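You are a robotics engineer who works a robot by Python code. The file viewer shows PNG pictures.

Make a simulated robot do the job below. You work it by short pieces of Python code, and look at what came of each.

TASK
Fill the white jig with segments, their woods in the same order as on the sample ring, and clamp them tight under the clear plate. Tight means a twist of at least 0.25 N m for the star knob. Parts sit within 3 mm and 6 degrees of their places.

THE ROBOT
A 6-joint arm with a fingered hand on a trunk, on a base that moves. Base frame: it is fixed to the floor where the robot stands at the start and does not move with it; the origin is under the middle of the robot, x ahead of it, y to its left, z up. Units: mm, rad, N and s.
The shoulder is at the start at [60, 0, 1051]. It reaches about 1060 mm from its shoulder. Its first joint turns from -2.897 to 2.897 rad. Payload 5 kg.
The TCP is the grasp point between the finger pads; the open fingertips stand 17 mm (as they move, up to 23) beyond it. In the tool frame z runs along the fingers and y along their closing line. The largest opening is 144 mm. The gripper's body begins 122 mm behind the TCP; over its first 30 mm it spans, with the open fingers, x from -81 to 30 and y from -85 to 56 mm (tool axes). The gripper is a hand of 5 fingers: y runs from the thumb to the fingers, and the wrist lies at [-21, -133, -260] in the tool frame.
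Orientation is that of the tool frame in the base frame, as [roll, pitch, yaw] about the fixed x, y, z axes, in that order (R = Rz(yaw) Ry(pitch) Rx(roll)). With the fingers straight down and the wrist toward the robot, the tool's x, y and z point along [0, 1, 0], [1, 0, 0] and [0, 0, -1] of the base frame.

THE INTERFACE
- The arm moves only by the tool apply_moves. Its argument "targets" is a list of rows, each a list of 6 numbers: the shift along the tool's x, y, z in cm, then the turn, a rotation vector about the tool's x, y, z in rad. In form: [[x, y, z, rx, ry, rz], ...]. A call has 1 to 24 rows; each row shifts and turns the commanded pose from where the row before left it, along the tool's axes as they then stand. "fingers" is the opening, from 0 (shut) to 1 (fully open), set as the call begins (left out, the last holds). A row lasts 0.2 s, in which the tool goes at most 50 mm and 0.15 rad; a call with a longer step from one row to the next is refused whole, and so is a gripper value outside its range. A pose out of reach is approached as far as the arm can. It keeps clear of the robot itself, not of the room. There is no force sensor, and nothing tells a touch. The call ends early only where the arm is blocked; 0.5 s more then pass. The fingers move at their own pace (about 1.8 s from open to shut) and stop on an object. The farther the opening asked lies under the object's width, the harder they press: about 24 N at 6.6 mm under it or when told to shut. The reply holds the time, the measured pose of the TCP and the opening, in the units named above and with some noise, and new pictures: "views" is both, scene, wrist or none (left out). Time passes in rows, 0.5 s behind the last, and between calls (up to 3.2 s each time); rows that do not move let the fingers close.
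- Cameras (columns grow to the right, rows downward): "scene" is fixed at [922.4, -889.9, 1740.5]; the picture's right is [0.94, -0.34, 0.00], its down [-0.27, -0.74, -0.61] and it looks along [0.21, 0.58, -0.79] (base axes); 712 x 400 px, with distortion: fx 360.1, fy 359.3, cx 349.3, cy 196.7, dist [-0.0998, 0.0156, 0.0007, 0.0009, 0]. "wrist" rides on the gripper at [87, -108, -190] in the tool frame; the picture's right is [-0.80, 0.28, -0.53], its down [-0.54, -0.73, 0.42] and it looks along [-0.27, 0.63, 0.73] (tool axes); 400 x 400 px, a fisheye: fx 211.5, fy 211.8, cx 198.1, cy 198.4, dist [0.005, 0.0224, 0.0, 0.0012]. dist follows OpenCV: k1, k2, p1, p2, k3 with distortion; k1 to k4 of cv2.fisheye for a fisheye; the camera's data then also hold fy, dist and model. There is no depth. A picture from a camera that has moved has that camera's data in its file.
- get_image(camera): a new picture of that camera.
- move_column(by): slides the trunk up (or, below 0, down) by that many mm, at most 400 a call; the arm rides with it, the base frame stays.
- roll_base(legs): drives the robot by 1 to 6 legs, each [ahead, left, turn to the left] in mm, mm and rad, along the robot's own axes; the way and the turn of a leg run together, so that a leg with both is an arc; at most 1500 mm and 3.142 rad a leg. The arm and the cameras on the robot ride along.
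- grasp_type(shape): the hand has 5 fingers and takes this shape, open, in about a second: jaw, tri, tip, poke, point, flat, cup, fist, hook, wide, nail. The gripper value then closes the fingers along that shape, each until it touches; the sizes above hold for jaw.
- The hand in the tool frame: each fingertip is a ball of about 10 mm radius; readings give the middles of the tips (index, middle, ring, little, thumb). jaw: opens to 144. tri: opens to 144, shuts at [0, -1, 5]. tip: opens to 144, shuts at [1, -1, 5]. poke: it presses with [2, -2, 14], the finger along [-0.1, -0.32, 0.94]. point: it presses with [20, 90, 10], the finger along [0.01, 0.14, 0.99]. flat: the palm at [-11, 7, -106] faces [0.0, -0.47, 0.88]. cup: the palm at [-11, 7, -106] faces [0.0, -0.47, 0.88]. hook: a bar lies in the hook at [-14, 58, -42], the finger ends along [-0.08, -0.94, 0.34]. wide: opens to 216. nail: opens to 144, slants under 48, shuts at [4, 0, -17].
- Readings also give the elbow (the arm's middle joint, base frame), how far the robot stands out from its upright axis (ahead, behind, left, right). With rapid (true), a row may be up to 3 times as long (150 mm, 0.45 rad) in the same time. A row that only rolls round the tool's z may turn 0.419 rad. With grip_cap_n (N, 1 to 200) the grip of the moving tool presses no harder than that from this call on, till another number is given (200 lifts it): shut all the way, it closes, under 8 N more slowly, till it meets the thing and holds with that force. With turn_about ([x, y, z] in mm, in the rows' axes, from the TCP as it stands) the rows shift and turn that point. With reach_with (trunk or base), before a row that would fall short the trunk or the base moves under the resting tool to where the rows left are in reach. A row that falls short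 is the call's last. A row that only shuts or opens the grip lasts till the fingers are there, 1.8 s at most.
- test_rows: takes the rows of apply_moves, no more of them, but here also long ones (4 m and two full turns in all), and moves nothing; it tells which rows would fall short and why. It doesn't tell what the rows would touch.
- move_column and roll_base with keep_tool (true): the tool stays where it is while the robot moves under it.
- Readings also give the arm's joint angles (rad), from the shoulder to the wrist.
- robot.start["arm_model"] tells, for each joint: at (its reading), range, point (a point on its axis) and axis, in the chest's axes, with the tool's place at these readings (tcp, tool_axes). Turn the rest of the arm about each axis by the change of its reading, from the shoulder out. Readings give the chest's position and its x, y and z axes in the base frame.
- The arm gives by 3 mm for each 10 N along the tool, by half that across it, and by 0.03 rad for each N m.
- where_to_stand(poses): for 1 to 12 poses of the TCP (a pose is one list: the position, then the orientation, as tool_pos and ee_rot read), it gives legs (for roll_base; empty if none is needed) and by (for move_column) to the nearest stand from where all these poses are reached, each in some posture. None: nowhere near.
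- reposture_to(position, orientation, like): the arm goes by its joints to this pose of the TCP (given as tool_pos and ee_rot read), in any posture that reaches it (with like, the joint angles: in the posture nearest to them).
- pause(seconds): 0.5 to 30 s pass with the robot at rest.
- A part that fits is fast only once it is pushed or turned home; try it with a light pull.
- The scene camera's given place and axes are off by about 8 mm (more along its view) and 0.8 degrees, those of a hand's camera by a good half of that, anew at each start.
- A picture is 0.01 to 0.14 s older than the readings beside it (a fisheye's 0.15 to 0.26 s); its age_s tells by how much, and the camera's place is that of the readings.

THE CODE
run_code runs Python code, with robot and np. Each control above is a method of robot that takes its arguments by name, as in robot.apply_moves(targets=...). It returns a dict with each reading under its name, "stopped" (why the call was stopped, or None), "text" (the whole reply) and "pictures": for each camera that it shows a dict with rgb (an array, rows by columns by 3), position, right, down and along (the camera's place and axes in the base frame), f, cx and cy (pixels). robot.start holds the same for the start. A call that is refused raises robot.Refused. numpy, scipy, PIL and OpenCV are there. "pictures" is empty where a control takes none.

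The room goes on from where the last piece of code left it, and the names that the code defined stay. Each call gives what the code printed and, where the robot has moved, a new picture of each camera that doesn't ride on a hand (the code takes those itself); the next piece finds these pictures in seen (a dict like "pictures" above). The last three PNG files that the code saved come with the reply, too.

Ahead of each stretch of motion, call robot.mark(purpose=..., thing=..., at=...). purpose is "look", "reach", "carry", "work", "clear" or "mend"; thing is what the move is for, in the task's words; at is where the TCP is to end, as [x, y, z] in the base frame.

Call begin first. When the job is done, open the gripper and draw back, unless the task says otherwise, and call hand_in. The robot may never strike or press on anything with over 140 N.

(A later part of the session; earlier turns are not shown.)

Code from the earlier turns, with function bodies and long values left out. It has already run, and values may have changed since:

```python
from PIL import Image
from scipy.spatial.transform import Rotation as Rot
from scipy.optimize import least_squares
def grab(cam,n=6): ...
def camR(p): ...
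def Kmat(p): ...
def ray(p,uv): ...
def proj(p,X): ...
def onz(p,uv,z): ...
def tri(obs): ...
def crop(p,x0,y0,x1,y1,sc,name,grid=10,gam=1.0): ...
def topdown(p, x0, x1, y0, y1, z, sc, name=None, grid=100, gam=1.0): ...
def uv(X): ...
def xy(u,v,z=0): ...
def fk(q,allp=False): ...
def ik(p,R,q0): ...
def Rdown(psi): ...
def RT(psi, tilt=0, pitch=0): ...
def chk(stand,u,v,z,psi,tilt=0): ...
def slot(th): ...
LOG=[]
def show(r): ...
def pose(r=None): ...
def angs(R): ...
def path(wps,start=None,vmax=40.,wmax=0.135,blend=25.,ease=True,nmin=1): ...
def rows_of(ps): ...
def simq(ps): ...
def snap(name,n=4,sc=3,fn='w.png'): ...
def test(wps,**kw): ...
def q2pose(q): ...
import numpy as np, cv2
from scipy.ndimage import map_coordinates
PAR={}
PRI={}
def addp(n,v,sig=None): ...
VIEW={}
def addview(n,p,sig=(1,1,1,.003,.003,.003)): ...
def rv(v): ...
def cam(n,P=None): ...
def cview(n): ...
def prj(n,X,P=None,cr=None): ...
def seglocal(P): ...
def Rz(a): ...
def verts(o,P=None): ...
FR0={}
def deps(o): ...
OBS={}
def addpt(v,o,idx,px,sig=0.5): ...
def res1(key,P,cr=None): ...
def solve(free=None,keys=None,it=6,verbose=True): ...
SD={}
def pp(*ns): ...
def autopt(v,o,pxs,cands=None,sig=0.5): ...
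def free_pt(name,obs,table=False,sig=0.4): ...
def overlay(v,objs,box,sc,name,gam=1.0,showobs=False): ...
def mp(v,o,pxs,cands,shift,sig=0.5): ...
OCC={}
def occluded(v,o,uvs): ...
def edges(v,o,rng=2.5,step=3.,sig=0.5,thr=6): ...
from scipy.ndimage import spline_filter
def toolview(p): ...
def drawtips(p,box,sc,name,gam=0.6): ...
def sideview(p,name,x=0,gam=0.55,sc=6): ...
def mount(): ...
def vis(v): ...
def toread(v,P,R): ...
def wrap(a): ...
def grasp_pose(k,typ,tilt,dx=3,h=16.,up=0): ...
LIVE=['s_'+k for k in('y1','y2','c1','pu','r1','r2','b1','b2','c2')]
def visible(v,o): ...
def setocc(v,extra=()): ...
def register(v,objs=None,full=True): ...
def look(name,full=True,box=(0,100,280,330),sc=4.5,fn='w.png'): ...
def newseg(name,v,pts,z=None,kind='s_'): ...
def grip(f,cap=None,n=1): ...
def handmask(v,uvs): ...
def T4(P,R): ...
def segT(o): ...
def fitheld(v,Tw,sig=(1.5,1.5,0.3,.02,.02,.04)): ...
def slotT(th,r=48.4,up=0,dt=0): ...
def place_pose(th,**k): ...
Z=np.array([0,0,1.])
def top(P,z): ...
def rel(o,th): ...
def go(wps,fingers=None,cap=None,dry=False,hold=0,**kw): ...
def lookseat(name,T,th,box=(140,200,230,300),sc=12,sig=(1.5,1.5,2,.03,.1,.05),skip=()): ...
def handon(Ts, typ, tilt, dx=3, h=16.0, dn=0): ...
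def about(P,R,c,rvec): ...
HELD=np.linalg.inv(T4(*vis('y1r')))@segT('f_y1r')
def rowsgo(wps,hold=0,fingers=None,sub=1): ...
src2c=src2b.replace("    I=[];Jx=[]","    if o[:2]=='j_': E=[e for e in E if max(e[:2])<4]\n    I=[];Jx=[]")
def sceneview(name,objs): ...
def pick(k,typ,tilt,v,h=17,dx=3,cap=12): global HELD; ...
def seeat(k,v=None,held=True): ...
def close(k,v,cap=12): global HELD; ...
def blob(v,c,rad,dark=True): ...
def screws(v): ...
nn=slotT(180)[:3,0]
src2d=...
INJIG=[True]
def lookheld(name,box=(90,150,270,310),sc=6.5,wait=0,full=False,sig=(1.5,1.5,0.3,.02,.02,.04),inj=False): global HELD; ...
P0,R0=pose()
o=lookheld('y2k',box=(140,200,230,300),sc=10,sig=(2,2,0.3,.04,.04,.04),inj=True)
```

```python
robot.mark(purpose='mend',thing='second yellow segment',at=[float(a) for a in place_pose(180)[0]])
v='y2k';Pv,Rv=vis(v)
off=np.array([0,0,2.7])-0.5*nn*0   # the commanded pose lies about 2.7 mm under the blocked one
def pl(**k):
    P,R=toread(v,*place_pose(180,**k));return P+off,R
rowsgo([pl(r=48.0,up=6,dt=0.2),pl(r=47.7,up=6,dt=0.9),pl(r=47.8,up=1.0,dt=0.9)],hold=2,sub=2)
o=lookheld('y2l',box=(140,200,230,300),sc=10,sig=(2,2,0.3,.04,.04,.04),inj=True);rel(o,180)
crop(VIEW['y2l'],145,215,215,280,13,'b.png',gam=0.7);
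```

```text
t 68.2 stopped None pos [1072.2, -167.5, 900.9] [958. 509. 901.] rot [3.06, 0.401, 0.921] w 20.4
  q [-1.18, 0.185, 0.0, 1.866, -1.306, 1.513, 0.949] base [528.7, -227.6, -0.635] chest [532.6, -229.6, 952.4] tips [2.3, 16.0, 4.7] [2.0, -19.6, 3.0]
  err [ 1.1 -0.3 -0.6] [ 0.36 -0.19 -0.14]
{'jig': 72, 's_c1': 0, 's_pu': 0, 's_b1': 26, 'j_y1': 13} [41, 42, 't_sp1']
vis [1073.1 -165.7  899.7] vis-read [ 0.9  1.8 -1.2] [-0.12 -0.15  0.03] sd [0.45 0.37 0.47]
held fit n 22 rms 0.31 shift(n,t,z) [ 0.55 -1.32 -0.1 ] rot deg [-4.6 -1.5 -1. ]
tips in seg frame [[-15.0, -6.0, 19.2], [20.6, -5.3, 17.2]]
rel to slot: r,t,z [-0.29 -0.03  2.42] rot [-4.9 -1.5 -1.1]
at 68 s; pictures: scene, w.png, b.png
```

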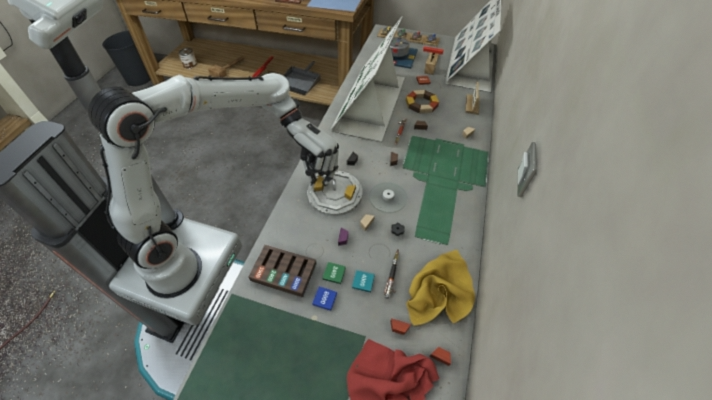

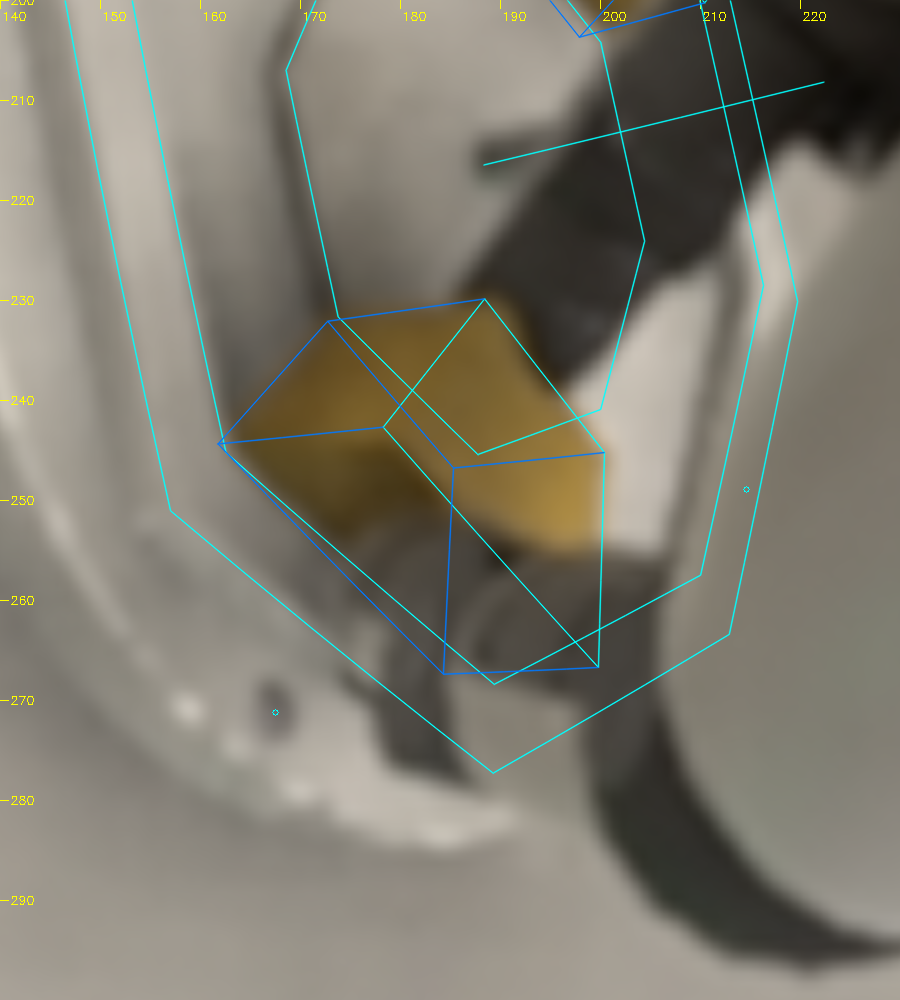

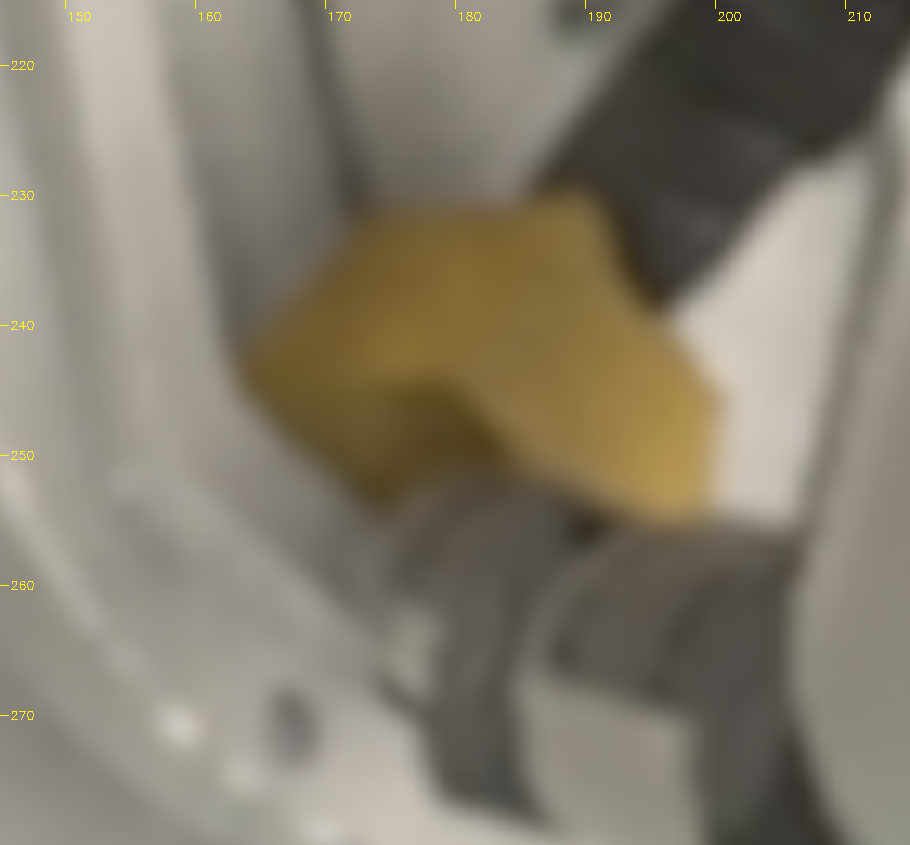

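```python
def chroma(p,k=None):
    a=p['rgb'].astype(np.float32)
    return a[...,0]-(k or KGRAY)*a[...,2]
a=VIEW['y2h']['rgb'];print(a[200,155],a[215,178],a[300,200],a[245,190],a[245,172],a[220,205])
KGRAY=1.13
ims=[]
for v in('y2b_g28','y2h','y2i','y2j','y2k','y2l'):
    c=chroma(VIEW[v]);q=dict(rgb=np.repeat(np.clip(c*2+30,0,255)[...,None],3,2))
    ims.append(crop(q,152,220,212,275,7,None))
Image.fromarray(np.vstack([np.hstack(ims[:3]),np.hstack(ims[3:])])).save('a.png')
one=robot.get_image(camera='wrist')['pictures']['wrist']['rgb']
Image.fromarray(one[215:280,145:215]).resize((980,910),Image.NEAREST).save('b.png')
```

```text
[169.      162.33333 149.     ] [125.833336 118.666664 107.333336] [146.5     139.      128.16667] [110.        82.833336  33.666668] [108.666664  83.        32.166668] [28.333334 26.333334 23.333334]
at 68 s; pictures: a.png, b.png
```

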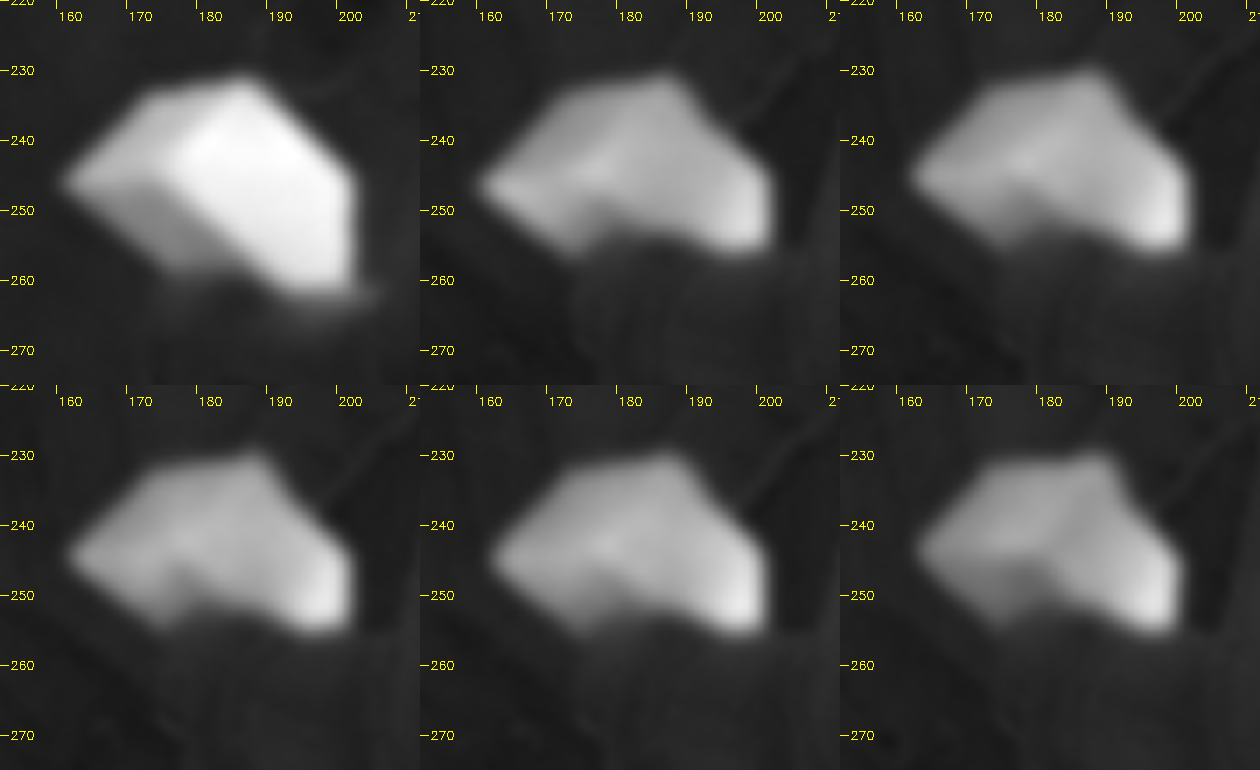

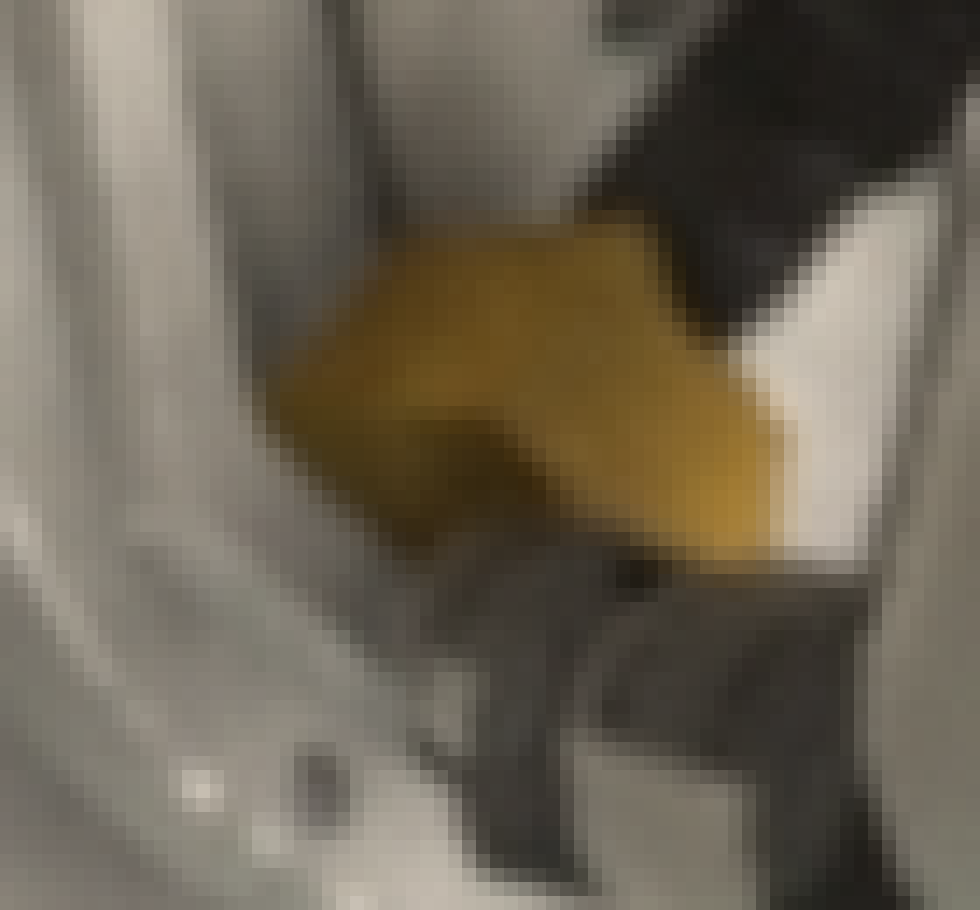

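```python
# edge profile symmetry: is the blur in display or in linear values?
v='y2l';img=VIEW[v]['rgb'].mean(2);s=np.arange(-5,5.1,1.)
pr=np.mean([map_coordinates(img,[232+k*0.8+s*0.6,201.5-k*0.6+s*0.8],order=3) for k in(-1,0,1)],0);print(pr.round(0),np.diff(pr).round(0),np.diff((pr/255)**2.2*255).round(0))
def cimg(v,o):
    p=VIEW[v]
    if 'C' not in p:
        a=p['rgb'];g=a[(abs(a[...,0]-a[...,2])<0.22*a[...,1])&(a[...,1]>70)];kr=np.median(g[:,0]/g[:,1]);kb=np.median(g[:,2]/g[:,1])
        p['C']=[spline_filter(a[...,0]/kr-a[...,2]/kb),spline_filter(a[...,0]/kr-a[...,1])]
    return p['C']
def hull_edges(v,Vx):
    q=prj(v,Vx);h=cv2.convexHull(q.astype(np.float32),returnPoints=False).ravel()
    return [(int(min(a,b)),int(max(a,b))) for a,b in zip(h,np.roll(h,-1))],q.mean(0)
def cedges(v,o,step=2.,sig=0.3,w=2.5,skip=(),ch=None):
    Vx=verts(o);E,cen=hull_edges(v,Vx);C=cimg(v,o)[ch if ch is not None else (1 if('pu' in o or '_r' in o) else 0)]
    I=[];Jx=[];T=[];UV=[];N=[];s=np.arange(-w-1,w+1.01,0.25)
    p=VIEW[v];tip=None
    if p['model']=='fisheye' and p.get('held'): tip=proj(toolview(p),np.array(p['r']['fingertips'])[0])[0]
    for i,j in E:
        if (i,j) in skip or (o[:2]=='j_' and min(i,j)>3): continue
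        q=prj(v,Vx[[i,j]]);L=np.linalg.norm(q[1]-q[0]);m=3.0
        if L<2*m+1 or L>200: continue
        n=max(1,int((L-2*m)/step));t=(m+(np.arange(n)+.5)/n*(L-2*m))/L
        if o[:2]=='j_' and j==i+4: t=t[t<0.55]
        if not len(t): continue
        X=Vx[i]+t[:,None]*(Vx[j]-Vx[i]);u=prj(v,X);d=prj(v,X+0.01*(Vx[j]-Vx[i]))-u;d/=np.linalg.norm(d,axis=1,keepdims=True);nn=np.c_[-d[:,1],d[:,0]];nn*=np.sign(((u-cen)*nn).sum(1))[:,None]
        ok=~(occluded(v,o,u)|occluded(v,o,u-2.5*nn)|occluded(v,o,u+1*nn))
        if tip is not None and o[0]=='f' and TIPCUT[0]: ok&=np.linalg.norm(u-tip-[1,-1],axis=1)>TIPCUT[0]
        for a in np.where(ok)[0]:
            c=u[a].copy();good=True
            for it in range(3):
                Gd=c+s[:,None]*nn[a];pr=map_coordinates(C,[Gd[:,1],Gd[:,0]],order=3,prefilter=False,mode='nearest')
                a_in=pr[:5].mean();a_out=pr[-5:].mean()
                if a_in-a_out<6 or abs(a_out)>0.35*a_in+2: good=False;break
                f=(pr-a_out)/(a_in-a_out);of=np.trapezoid(f[4:-4],s[4:-4])-w;c=c+np.clip(of,-1.5,1.5)*nn[a]
            if good and abs(of)<0.3: I.append(i);Jx.append(j);T.append(t[a]);UV.append(c);N.append(nn[a])
    OBS[(v,o,'c')]=dict(i=np.array(I,int),j=np.array(Jx,int),t=np.array(T),uv=np.array(UV).reshape(-1,2),n=np.array(N).reshape(-1,2),sig=sig)
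    return len(I)
TIPCUT=[9]
if not hasattr(np,'trapezoid'): np.trapezoid=np.trapz
segkeys=[k for k in OBS if k[2]=='e' and k[1][:2] in('s_','j_') and VIEW[k[0]]['model']=='fisheye' and k[1] not in('s_b1','s_b2')]
for v,o,_ in segkeys: cedges(v,o)
for k in [k for k in OBS if k[2]=='c' and len(OBS[k]['t'])][:60:3]:
    r_=-res1(k,PAR)*OBS[k]['sig'];print(k,len(r_),'mean outward',r_.mean().round(2),r_.std().round(2))
# keep the grey-level edges only for inner (top against side) edges
def inner_only(v,o):
    k=(v,o,'e');E,_=hull_edges(v,verts(o));b=OBS[k];m=np.array([(min(i,j),max(i,j)) not in E for i,j in zip(b['i'],b['j'])],bool)
    OBS[k]={a:(x[m] if a!='sig' else x) for a,x in b.items()}
for v,o,_ in segkeys: inner_only(v,o)
for k in list(OBS):
    if k[1][:2]=='s_' and k[2]=='p': OBS[k]['sig']=1.5
    if k[1]=='s_b1' and VIEW[k[0]]['model']=='fisheye': OBS[k]['sig']=1.2
solve(it=4);pp('zt','mw','sd','jd','jig');rel('j_y1',0)
```

```text
[ 30.  31.  33.  37.  39.  47.  82. 136. 171. 179. 175.] [ 1.  2.  4.  3.  7. 36. 53. 35.  8. -4.] [ 0.  0.  1.  1.  2. 15. 42. 42. 11. -6.]
('y1a', 's_y1', 'c') 26 mean outward -0.07 0.31
('y1a', 's_pu', 'c') 26 mean outward -0.39 0.42
('a', 's_c1', 'c') 29 mean outward 0.02 0.43
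('0', 's_y2', 'c') 4 mean outward -0.34 0.26
('a', 's_r1', 'c') 12 mean outward -0.49 0.43
('y1b', 's_c1', 'c') 36 mean outward -0.01 0.26
('y1c', 's_y2', 'c') 19 mean outward -0.37 0.45
('y1c', 's_y1n', 'c') 31 mean outward -0.1 0.24
('y1d', 's_pu', 'c') 19 mean outward -0.45 0.35
('y1e', 's_c1', 'c') 28 mean outward -0.05 0.27
('y1f', 's_c1', 'c') 28 mean outward -0.03 0.26
('y1h', 's_c1', 'c') 2 mean outward -0.43 0.06
('y1j', 's_y2', 'c') 18 mean outward -0.3 0.45
('y1k', 's_c1', 'c') 4 mean outward -0.31 0.26
('y1m', 's_c1', 'c') 6 mean outward -0.17 0.44
('y1o', 's_y2', 'c') 18 mean outward -0.24 0.39
('y1p', 's_c1', 'c') 6 mean outward -0.45 0.55
('y1s', 's_y2', 'c') 17 mean outward -0.25 0.5
('y1t', 's_c1', 'c') 1 mean outward -1.48 0.0
('y2a', 's_y2', 'c') 34 mean outward -0.15 0.2
n 8033 rms 0.394 mad 0.251
zt [860.69] +- [0.921]
mw [6.4597, -0.1022, 5.303, 0.0026, -0.0003, 0.0042] +- [0.668, 0.596, 0.922, 0.001, 0.001, 0.001]
sd [48.31, 29.31, 23.7, 21.07] +- [0.145, 0.145, 0.069, 0.065]
jd [34.93, 61.26, 71.1, 78.22, 17.95, 20.97, 13.47, 67.61, 87.0] +- [0.077, 0.127, 0.147, 0.165, 0.091, 0.082, 0.091, 0.863, 10.0]
jig [1110.32, -197.01, -0.63] +- [0.502, 0.626, 0.002]
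rel to slot: r,t,z [1.6  0.31 0.  ] rot [0. 0. 0.]
at 68 s; pictures: none, as the robot has not moved
```

```python
def fitheld(v,Tw,sig=(1.5,1.5,0.3,.02,.02,.04),inner=True):
    o='f_'+v;FR0[o]=Tw[:3,:3].copy();addp(o,np.r_[Tw[:3,3],0,0,0],sig)
    skip=((4,5),(6,7)) if INJIG[0] else ()
    for rng in(3,2,2,2):
        n=cedges(v,o,skip=skip);ks=[(v,o,'c')]
        if inner: edges(v,o,rng,step=2,sig=0.7,thr=8);inner_only(v,o);ks.append((v,o,'e'))
        solve(free=[o],keys=ks,it=3,verbose=False)
    res=res1((v,o,'c'),PAR)*0.3;HOB[o]=[OBS.pop(k) for k in ks]
    d=PAR[o]-PRI[o][0];Rs=Tw[:3,:3]
    print('held fit n',n,'rms',res.std().round(2),'shift(n,t,z)',(Rs.T@d[:3]).round(2),'rot deg',np.degrees(Rs.T@d[3:]).round(1),'sd',SD[o][:3].round(2),np.degrees(SD[o][3:]).round(1))
    return o,np.linalg.inv(T4(*vis(v)))@segT(o)
HOB={}
def corners(o,th):
    T=np.linalg.inv(slotT(th,r=0));X=verts(o)[4:]@T[:3,:3].T+T[:3,3];print('   bottom corners (r,t,z): outer-',X[0].round(1),'outer+',X[1].round(1),'inner+',X[2].round(1),'inner-',X[3].round(1),' diag',((X[:2,0]+abs(X[:2,1]))*0.7071).round(1))
def ov(v,o,box=(152,220,212,275),sc=7):
    im=overlay(v,[o],box,sc,None,gam=0.7)
    for b in HOB.get(o,[]):
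        for q in (b['uv']-box[:2])*sc: cv2.circle(im,tuple(np.int32(q)),1,(255,0,0),-1)
    return im
OCC['y2b_g29']=[];INJIG[0]=False
o,H=fitheld('y2b_g29',segT('s_y2b'),sig=(2.5,2.5,0.1,.005,.005,.05));ims=[ov('y2b_g29',o)]
for v in('y2h','y2i','y2j','y2k','y2l'):
    print(v);OCC[v]=[];INJIG[0]=v!='y2h'
    o,H=fitheld(v,T4(*vis(v))@H,sig=(1.5,1.5,0.3,.06,.06,.05));rel(o,180);corners(o,180);ims.append(ov(v,o))
Image.fromarray(np.vstack([np.hstack(ims[:3]),np.hstack(ims[3:])])).save('a.png');HELD=H
```

```text
held fit n 20 rms 0.15 shift(n,t,z) [-0.15 -0.14  0.01] rot deg [ 0.1 -0.   1. ] sd [0.17 0.18 0.1 ] [0.3 0.3 0.7]
y2h
held fit n 22 rms 0.15 shift(n,t,z) [ 0.99 -0.1   0.03] rot deg [ 1.5 -2.8 -0.1] sd [0.26 0.4  0.29] [1.1 1.3 0.9]
rel to slot: r,t,z [-0.38  0.06  9.16] rot [ 1.4 -2.7  1.2]
   bottom corners (r,t,z): outer- [ 60.  -23.8   9.1] outer+ [58.9 24.4 10.3] inner+ [35.5 14.5  9. ] inner- [ 36.1 -14.8   8.2]  diag [59.3 59. ]
y2i
held fit n 14 rms 0.13 shift(n,t,z) [-0.61 -0.22  0.01] rot deg [-2.2 -1.7 -1.1] sd [0.4  0.47 0.29] [1.  1.9 1.1]
rel to slot: r,t,z [0.35 0.34 4.15] rot [-0.5 -3.1  0. ]
   bottom corners (r,t,z): outer- [ 60.2 -23.8   5. ] outer+ [60.2 24.5  4.6] inner+ [36.5 15.   3.4] inner- [ 36.5 -14.3   3.6]  diag [59.4 59.9]
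y2j
held fit n 15 rms 0.15 shift(n,t,z) [-0.5   0.17  0.04] rot deg [ 0.2  0.5 -1.4] sd [0.37 0.47 0.29] [1.  1.8 1. ]
rel to slot: r,t,z [0.69 0.27 4.63] rot [-0.3 -2.5 -1.4]
   bottom corners (r,t,z): outer- [ 59.9 -24.2   5.3] outer+ [61.1 24.1  5. ] inner+ [37.2 15.2  4. ] inner- [ 36.5 -14.1   4.2]  diag [59.5 60.3]
y2k
held fit n 15 rms 0.11 shift(n,t,z) [ 0.37 -0.73 -0.11] rot deg [-2.6 -0.7  1.5] sd [0.37 0.46 0.29] [0.9 1.8 1.1]
rel to slot: r,t,z [ 0.26 -0.25  4.03] rot [-2.9 -3.3  0.1]
   bottom corners (r,t,z): outer- [ 60.1 -24.3   5.9] outer+ [60.1 23.9  3.5] inner+ [36.4 14.3  2.6] inner- [ 36.4 -14.9   4.1]  diag [59.7 59.4]
y2l
held fit n 13 rms 0.1 shift(n,t,z) [-0.09 -1.28 -0.09] rot deg [-6.   0.1 -1.2] sd [0.39 0.52 0.29] [0.8 1.9 1.2]
rel to slot: r,t,z [-0.94 -0.03  2.39] rot [-6.   0.  -1.1]
   bottom corners (r,t,z): outer- [ 58.4 -24.3   4.9] outer+ [59.4 23.8 -0.1] inner+ [35.5 14.8  0.9] inner- [ 34.9 -14.4   3.9]  diag [58.5 58.8]
at 68 s; pictures: a.png
```

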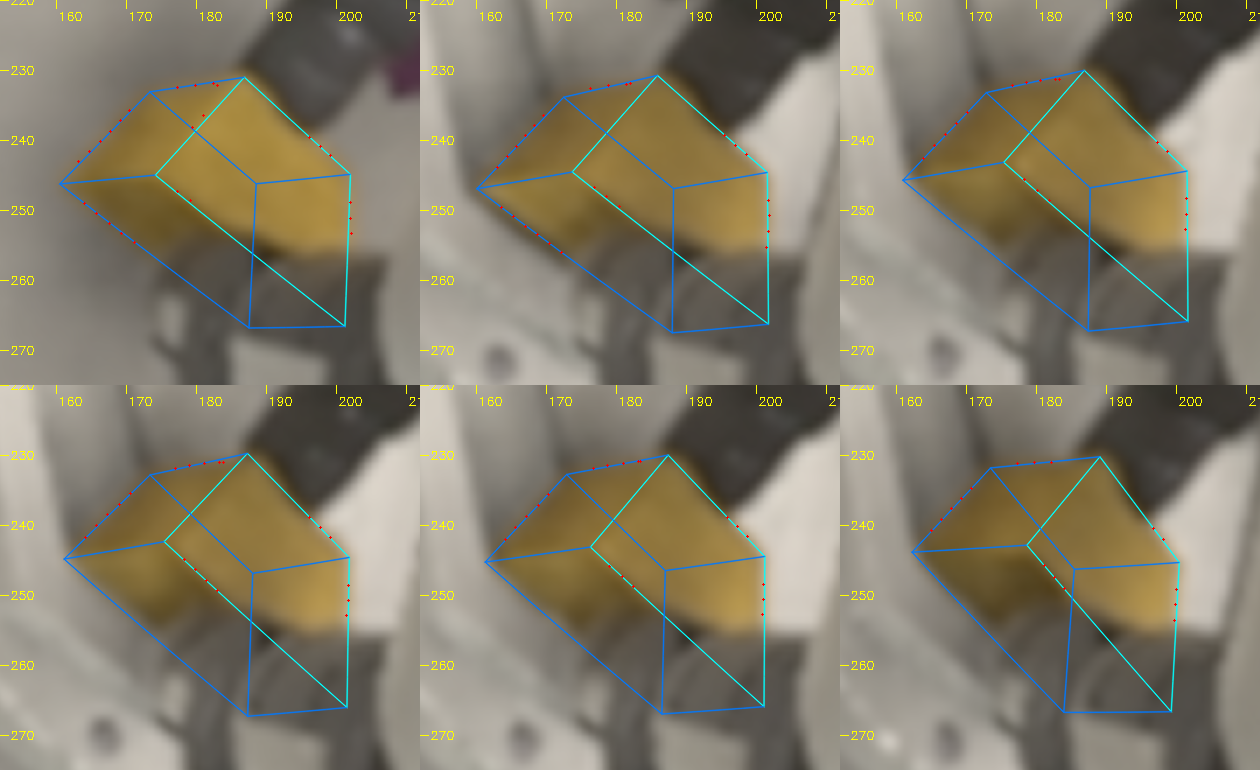

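```python
import matplotlib
```

```text
Traceback (most recent call last):
  File "code52", line 2, in <module>
    import matplotlib
ModuleNotFoundError: No module named 'matplotlib'
at 68 s; pictures: none, as the robot has not moved
```

```python
def prof(v,th,z,rs):
    T=slotT(th,r=0,up=z);img=VIEW[v]['rgb'].mean(2);out=[]
    for t in np.arange(-8,8.1,1.):
        X=T[:3,3]+rs[:,None]*T[:3,0]+t*T[:3,1];q=prj(v,X);out.append(map_coordinates(img,[q[:,1],q[:,0]],order=3))
    c=np.linalg.inv(T)@np.r_[cam(v)[0],1];q=prj(v,T[:3,3]+rs[[0,-1],None]*T[:3,0])
    return np.mean(out,0),(c[0]-rs.mean())/c[2],np.linalg.norm(q[1]-q[0])/(rs[-1]-rs[0]),q
for nm,z,rs in(('hub',4.5,np.arange(32,41.1,0.75)),('rim',7.5,np.arange(55,64.1,0.75))):
    print(nm,'r:',rs)
    for v in('y1a','y1b','y1c'):
        for th in range(0,360,45):
            pr,tn,sc,q=prof(v,th,z,rs)
            if q.min()>2: print(v,th,'tan %.2f px/mm %.2f'%(tn,sc),pr.round().astype(int))
```

```text
hub r: [32.   32.75 33.5  34.25 35.   35.75 36.5  37.25 38.   38.75 39.5  40.25
 41.  ]
y1a 0 tan -0.60 px/mm 0.73 [185 188 188 187 184 180 178 178 179 180 182 183 184]
y1a 45 tan -0.58 px/mm 0.73 [201 201 199 196 191 186 184 184 186 188 190 192 194]
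y1a 90 tan -0.31 px/mm 0.82 [201 201 200 194 185 175 171 172 177 182 186 190 193]
y1a 135 tan 0.05 px/mm 0.90 [204 204 201 193 178 165 162 167 173 179 184 189 193]
y1a 180 tan 0.29 px/mm 0.91 [201 201 196 180 158 142 143 154 162 168 172 176 179]
y1a 225 tan 0.27 px/mm 0.88 [197 196 189 173 151 138 141 152 161 166 171 174 178]
y1a 270 tan 0.00 px/mm 0.84 [194 194 191 183 170 159 154 157 162 168 173 178 182]
y1a 315 tan -0.36 px/mm 0.78 [194 194 192 187 178 169 164 164 166 170 173 176 180]
y1b 0 tan -0.64 px/mm 1.00 [195 196 197 195 188 178 172 173 176 179 182 186 190]
y1b 45 tan -0.39 px/mm 1.16 [213 213 213 209 196 182 181 186 192 198 201 203 204]
y1b 180 tan 0.20 px/mm 1.34 [201 201 202 191 160 140 147 158 163 168 174 180 183]
y1b 225 tan -0.05 px/mm 1.23 [201 201 201 195 177 161 159 165 170 175 181 186 190]
y1b 270 tan -0.40 px/mm 1.05 [205 205 205 202 194 184 179 180 182 186 189 193 195]
y1b 315 tan -0.65 px/mm 0.95 [196 199 201 199 193 186 182 183 185 188 190 193 196]
y1c 0 tan -0.81 px/mm 0.77 [183 183 182 179 174 170 168 168 170 172 173 174 175]
y1c 45 tan -0.18 px/mm 0.98 [190 190 189 183 171 160 157 160 165 171 176 179 181]
y1c 90 tan 0.42 px/mm 1.01 [191 191 186 171 142 116 112 126 139 147 154 162 169]
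y1c 135 tan 0.65 px/mm 0.95 [200 198 190 171 143 118 110 121 139 152 160 165 169]
y1c 180 tan 0.37 px/mm 1.02 [197 197 195 181 154 132 132 146 157 163 166 170 173]
y1c 225 tan -0.26 px/mm 0.94 [185 185 183 178 168 159 155 154 155 157 160 162 164]
y1c 270 tan -0.87 px/mm 0.72 [172 172 172 171 171 170 169 168 168 169 169 170 171]
y1c 315 tan -1.10 px/mm 0.61 [156 154 151 147 144 141 139 138 137 137 138 139 140]
rim r: [55.   55.75 56.5  57.25 58.   58.75 59.5  60.25 61.   61.75 62.5  63.25
 64.  ]
y1a 0 tan -0.71 px/mm 0.67 [155 143 131 121 118 121 132 147 164 180 191 197 200]
y1a 45 tan -0.69 px/mm 0.69 [149 136 123 112 108 113 126 144 164 182 195 202 204]
y1a 180 tan 0.20 px/mm 0.97 [174 169 162 152 144 137 133 136 151 173 193 202 205]
y1a 225 tan 0.18 px/mm 0.92 [180 176 172 167 162 158 155 156 162 173 184 190 192]
y1a 270 tan -0.10 px/mm 0.83 [177 173 169 165 161 156 152 152 161 175 186 192 194]
y1a 315 tan -0.46 px/mm 0.74 [160 155 148 139 130 127 135 151 171 187 196 199 198]
y1b 0 tan -0.79 px/mm 0.89 [146 127 112 107 109 114 126 147 170 189 200 205 205]
y1b 45 tan -0.54 px/mm 1.11 [159 152 142 129 119 117 126 148 178 189 202 207 194]
y1b 180 tan 0.07 px/mm 1.42 [169 162 146 126 112 104 102 110 137 172 194 202 203]
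y1b 225 tan -0.19 px/mm 1.20 [170 161 151 142 134 124 111 114 142 171 188 195 197]
y1b 270 tan -0.55 px/mm 0.95 [163 155 141 121 106 103 115 140 167 186 194 194 194]
y1b 315 tan -0.80 px/mm 0.83 [141 127 117 113 115 120 133 152 172 189 199 203 203]
y1c 0 tan -0.97 px/mm 0.70 [106  97  93  93  97 104 115 129 145 159 171 179 185]
y1c 45 tan -0.33 px/mm 0.97 [153 149 145 138 127 116 114 130 157 180 193 196 196]
y1c 90 tan 0.29 px/mm 1.12 [183 181 178 175 173 170 166 164 170 187 200 203 203]
y1c 135 tan 0.52 px/mm 1.09 [180 177 173 168 163 159 156 159 170 185 196 199 199]
y1c 180 tan 0.23 px/mm 1.09 [170 163 156 148 141 136 134 138 152 170 184 191 192]
y1c 225 tan -0.41 px/mm 0.90 [137 133 128 117 103  92  92 104 121 137 147 152 154]
y1c 270 tan -1.03 px/mm 0.64 [ 86  79  77  78  83  91 103 118 136 153 167 178 186]
y1c 315 tan -1.26 px/mm 0.53 [ 84  86  89  95 102 109 117 126 135 144 153 162 169]
at 68 s; pictures: none, as the robot has not moved
```

```python
P0,R0=pose();Pv,Rv=vis('y2l');c=segT('f_y2l')[:3,3]+(P0-Pv)
Pa,Ra=about(P0,R0,c,np.radians(2.5)*Z)
rowsgo([(Pa+1.0*Z+1.2*nn,Ra),(Pa+1.0*Z+3.4*nn,Ra),(Pa-0.3*Z+3.0*nn,Ra)],hold=2,sub=2)
o=lookheld('y2m',box=(140,200,230,300),sc=10,sig=(2,2,0.3,.05,.04,.04),inj=True);rel(o,180);corners(o,180)
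crop(VIEW['y2m'],145,215,215,280,13,'b.png',gam=0.7);
```

```text
t 69.9 stopped None pos [1070.4, -165.9, 900.0] [956. 510. 900.] rot [3.056, 0.407, 0.964] w 20.1
  q [-1.187, 0.166, 0.0, 1.894, -1.307, 1.478, 0.944] base [528.7, -227.6, -0.635] chest [532.5, -229.9, 952.5] tips [1.8, 16.5, 5.7] [0.8, -19.6, 4.0]
  err [ 0.8 -0.2 -0.6] [-0.4   0.02  0.05]
{'jig': 68, 's_c1': 0, 's_pu': 0, 's_b1': 26, 'j_y1': 12} [41, 42, 't_sp1']
vis [1071.3 -163.7  900. ] vis-read [0.9 2.2 0. ] [-0.02 -0.16  0.08] sd [0.46 0.39 0.48]
held fit n 13 rms 0.14 shift(n,t,z) [-1.64  1.44  0.27] rot deg [ 4.8  3.8 -2. ] sd [0.39 0.57 0.29] [1.  1.8 1.1]
tips in seg frame [[-14.7, -5.9, 17.4], [21.3, -3.3, 18.8]]
rel to slot: r,t,z [-0.2  1.   2.9] rot [-0.9  3.8 -0.7]
   bottom corners (r,t,z): outer- [ 59.3 -23.3   2.5] outer+ [59.9 25.   1.7] inner+ [36.2 15.8  3.4] inner- [ 35.8 -13.5   3.9]  diag [58.4 60. ]
at 70 s; pictures: scene, w.png, b.png
```

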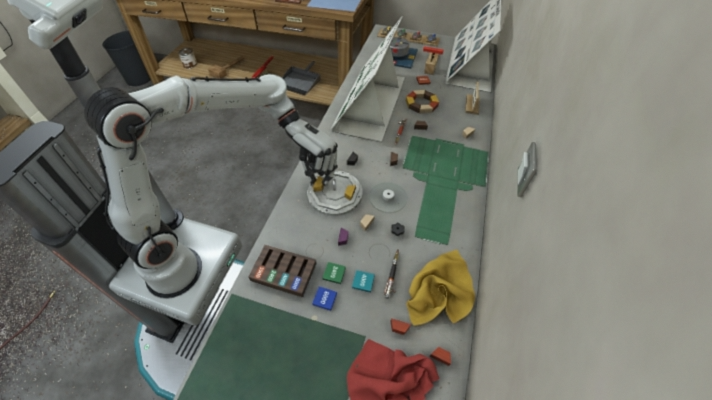

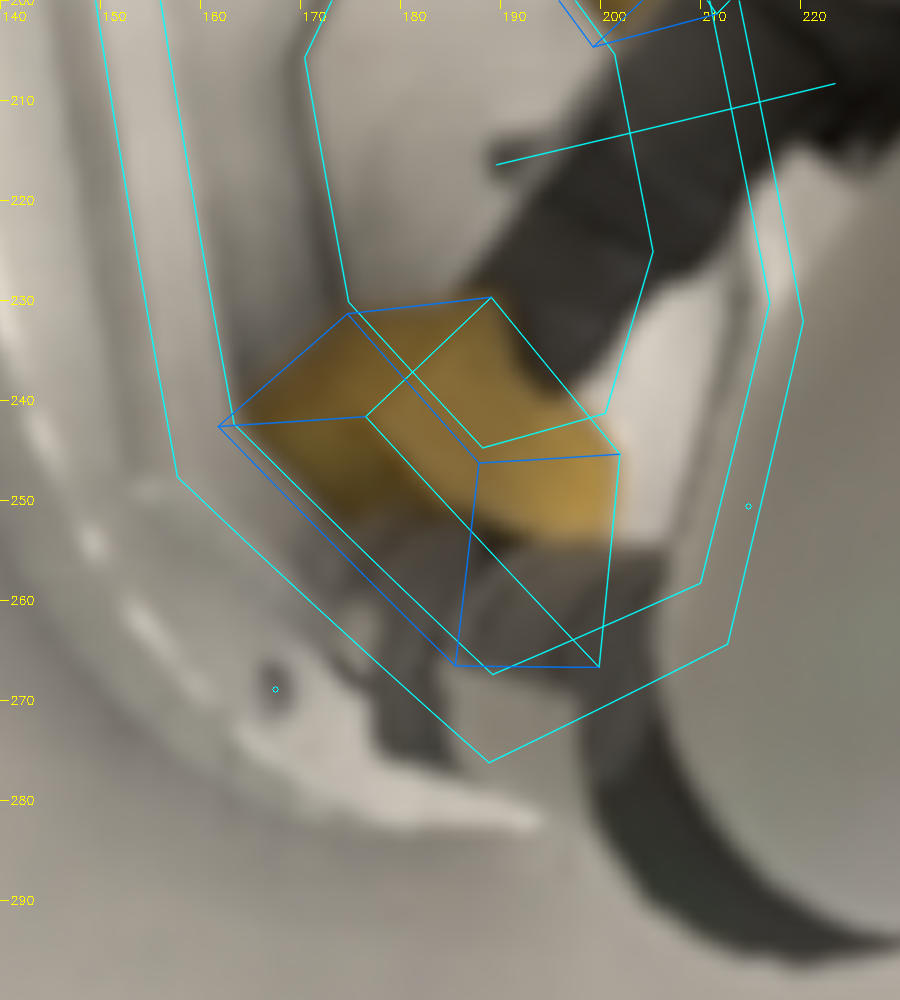

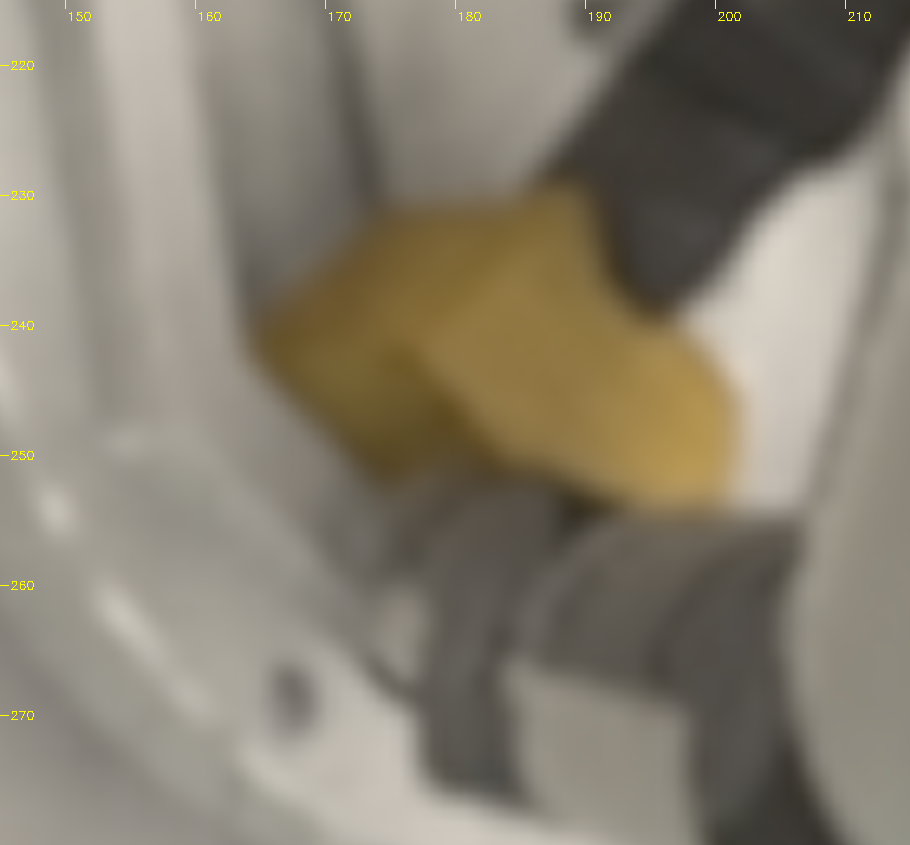

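```python
P0,R0=pose();tv=slotT(180)[:3,1]
c=P0+R0@np.array(LOG[-1]['fingertips'][4])-10*Z
Pa,Ra=about(P0,R0,c,-np.radians(3.5)*tv)
rowsgo([(Pa+0.5*Z-0.3*nn,Ra)],hold=2,sub=3)
o=lookheld('y2n',box=(140,200,230,300),sc=10,sig=(2,2,0.3,.05,.05,.04),inj=True);rel(o,180);corners(o,180)
crop(VIEW['y2n'],145,215,215,280,13,'b.png',gam=0.7);
print('stud top in tool',(np.linalg.inv(T4(*vis('y2n')))@np.r_[verts('jig')[44],1]).round(1))
```

```text
t 71.0 stopped None pos [1070.7, -165.7, 900.3] [956. 510. 900.] rot [3.116, 0.404, 0.988] w 20.1
  q [-1.159, 0.173, 0.0, 1.864, -1.248, 1.468, 0.88] base [528.7, -227.6, -0.635] chest [532.5, -229.8, 952.4] tips [1.8, 16.5, 5.7] [0.8, -19.6, 4.0]
  err [-0.7  0.9  1. ] [-0.14 -0.32  0.02]
{'jig': 74, 's_c1': 0, 's_pu': 0, 's_b1': 26, 'j_y1': 9} [41, 42, 't_sp1']
vis [1073.  -163.8  899.2] vis-read [ 2.3  1.9 -1.1] [ 0.11 -0.12 -0.  ] sd [0.45 0.4  0.48]
held fit n 14 rms 0.19 shift(n,t,z) [-0.18  0.99  0.08] rot deg [ 1.3 -0.3  0.4] sd [0.34 0.53 0.29] [0.9 1.7 1. ]
tips in seg frame [[-14.5, -6.4, 17.5], [21.6, -4.0, 18.7]]
rel to slot: r,t,z [-0.52  1.03  1.91] rot [ 0.3  0.2 -0.4]
   bottom corners (r,t,z): outer- [ 59.2 -23.2   1.8] outer+ [59.5 25.1  2. ] inner+ [35.7 15.8  2. ] inner- [ 35.5 -13.5   1.9]  diag [58.2 59.8]
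stud top in tool [-18.   50.  -22.7   1. ]
at 71 s; pictures: scene, w.png, b.png
```

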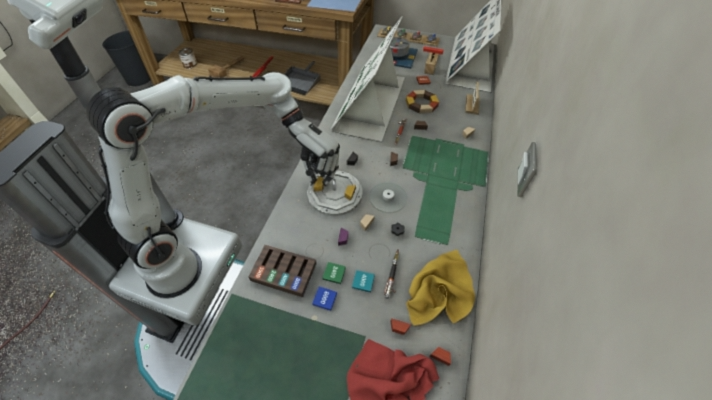

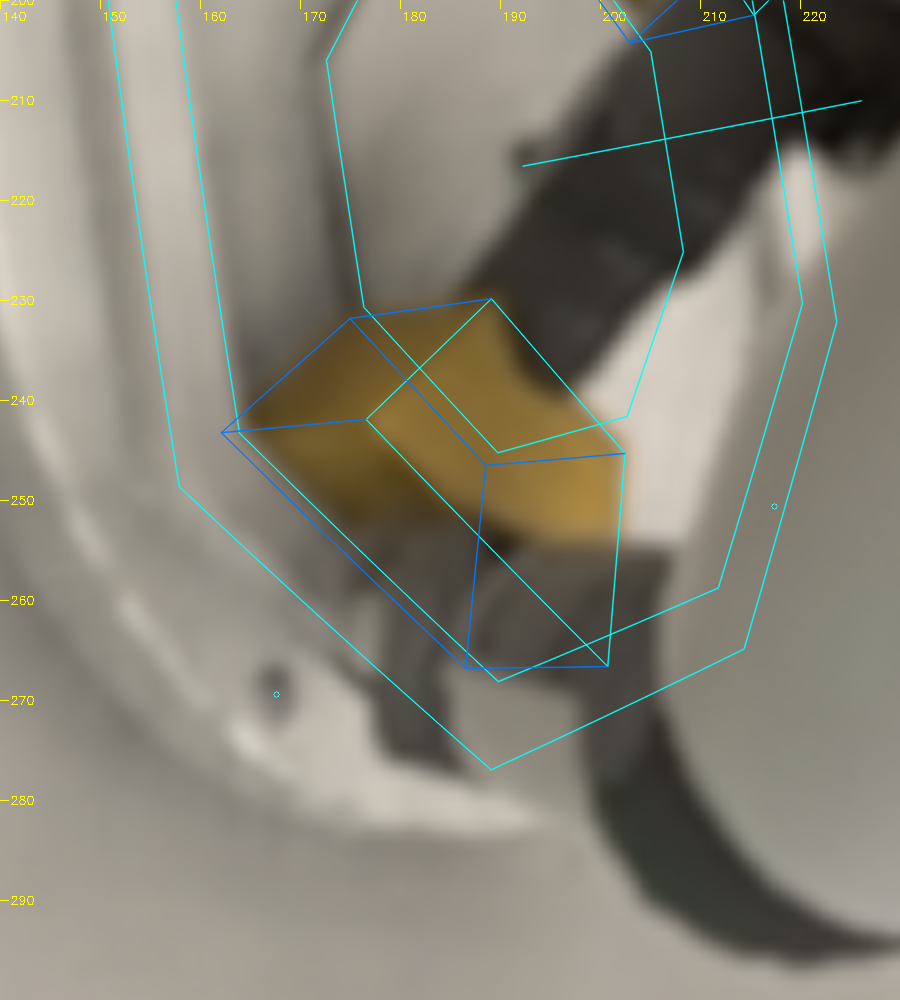

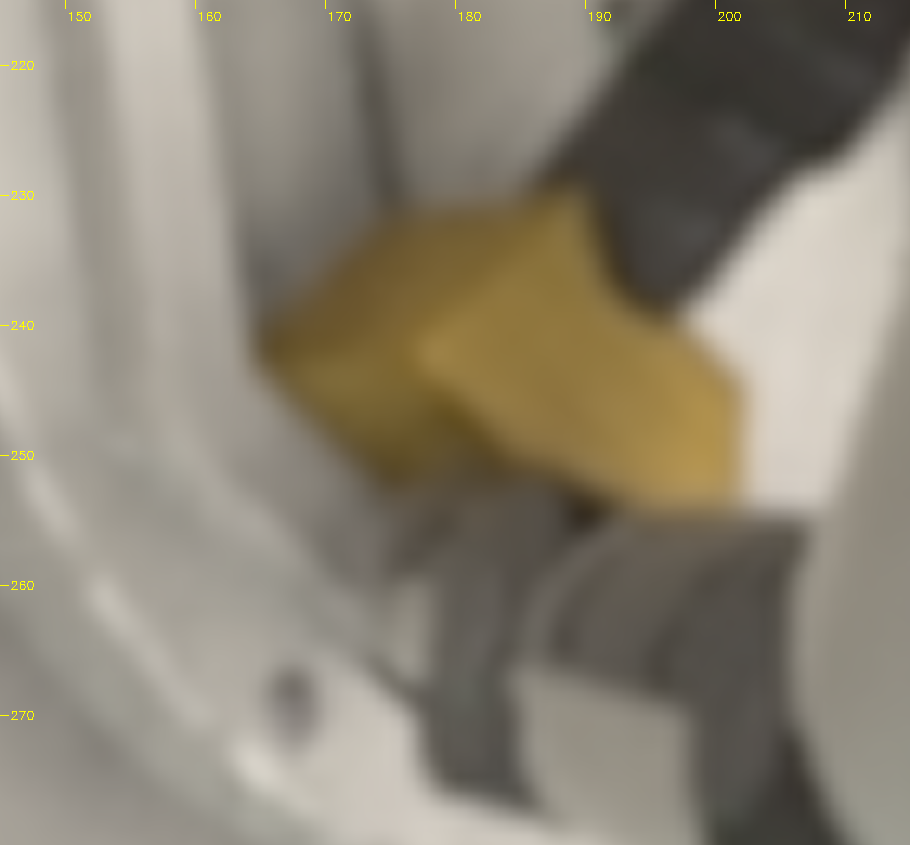

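```python
robot.mark(purpose='clear',thing='second yellow segment',at=[float(a) for a in pose()[0]+[0,0,60]])
r=grip(0.225,n=3)
def lookseat(name,T,th,box=(140,200,230,300),sc=10,sig=(1.5,1.5,2,.03,.1,.05),skip=()):
    p=snap(name,n=6,fn=None);p['held']=True;addview(name,p,(1.5,1.5,1.2,.003,.003,.003))
    FR0['f_'+name]=T[:3,:3];addp('f_'+name,np.r_[T[:3,3],0,0,0]);hull=cv2.convexHull(prj(name,verts('f_'+name)).astype(np.float32))
    objs=[q for q in ['jig']+LIVE if visible(name,q) and q not in skip]
    for rng in(4,3,2):
        setocc(name,[('x',hull)]);ns=[edges(name,q,rng=rng) for q in objs]
        if rng==2: screws(name)
        solve(free=['v_'+name],keys=[k for k in OBS if k[0]==name],it=3,verbose=False)
    Pv,Rv=vis(name);print('vis',Pv.round(1),'vis-read',(Pv-p['P']).round(1))
    OCC[name]=[];INJIG[0]=True;f,_=fitheld(name,T,sig=sig);rel(f,th);corners(f,th);INJIG[0]=False
    Tt=np.linalg.inv(slotT(th,r=0))@T4(*vis(name))
    print('tips in slot',[(Tt@np.r_[t,1])[:3].round(1).tolist() for t in np.array(p['r']['fingertips'])[[0,4]]])
    overlay(name,['jig',f],box,sc,'w.png',gam=0.8);return f
lookseat('y2o',slotT(180,r=48.2,up=0),180,sig=(1.5,1.5,0.1,.05,.1,.05))
crop(VIEW['y2o'],145,215,215,280,13,'b.png',gam=0.7);
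```

```text
t 72.9 stopped None pos [1072.1, -163.5, 900.1] [956. 512. 900.] rot [3.117, 0.401, 0.989] w 34.0
  q [-1.159, 0.173, 0.0, 1.864, -1.246, 1.468, 0.881] base [528.7, -227.6, -0.635] chest [532.6, -229.5, 952.4] tips [-0.1, 25.8, 6.8] [-0.3, -27.0, 3.3]
vis [1072.8 -163.1  898.3] vis-read [ 0.7  0.4 -1.8]
held fit n 20 rms 0.25 shift(n,t,z) [ 0.39  0.59 -0.01] rot deg [ 0.4 -1.4  0.1] sd [0.23 0.31 0.1 ] [0.8 0.9 1.1]
rel to slot: r,t,z [ 0.59  0.59 -0.01] rot [ 0.4 -1.4  0.1]
   bottom corners (r,t,z): outer- [ 60.5 -23.5   0.1] outer+ [60.4 24.8  0.5] inner+ [36.7 15.2 -0.2] inner- [ 36.8 -14.1  -0.4]  diag [59.4 60.2]
tips in slot [[24.3, -4.2, 18.6], [77.1, -2.5, 20.5]]
at 73 s; pictures: scene, w.png, b.png
```

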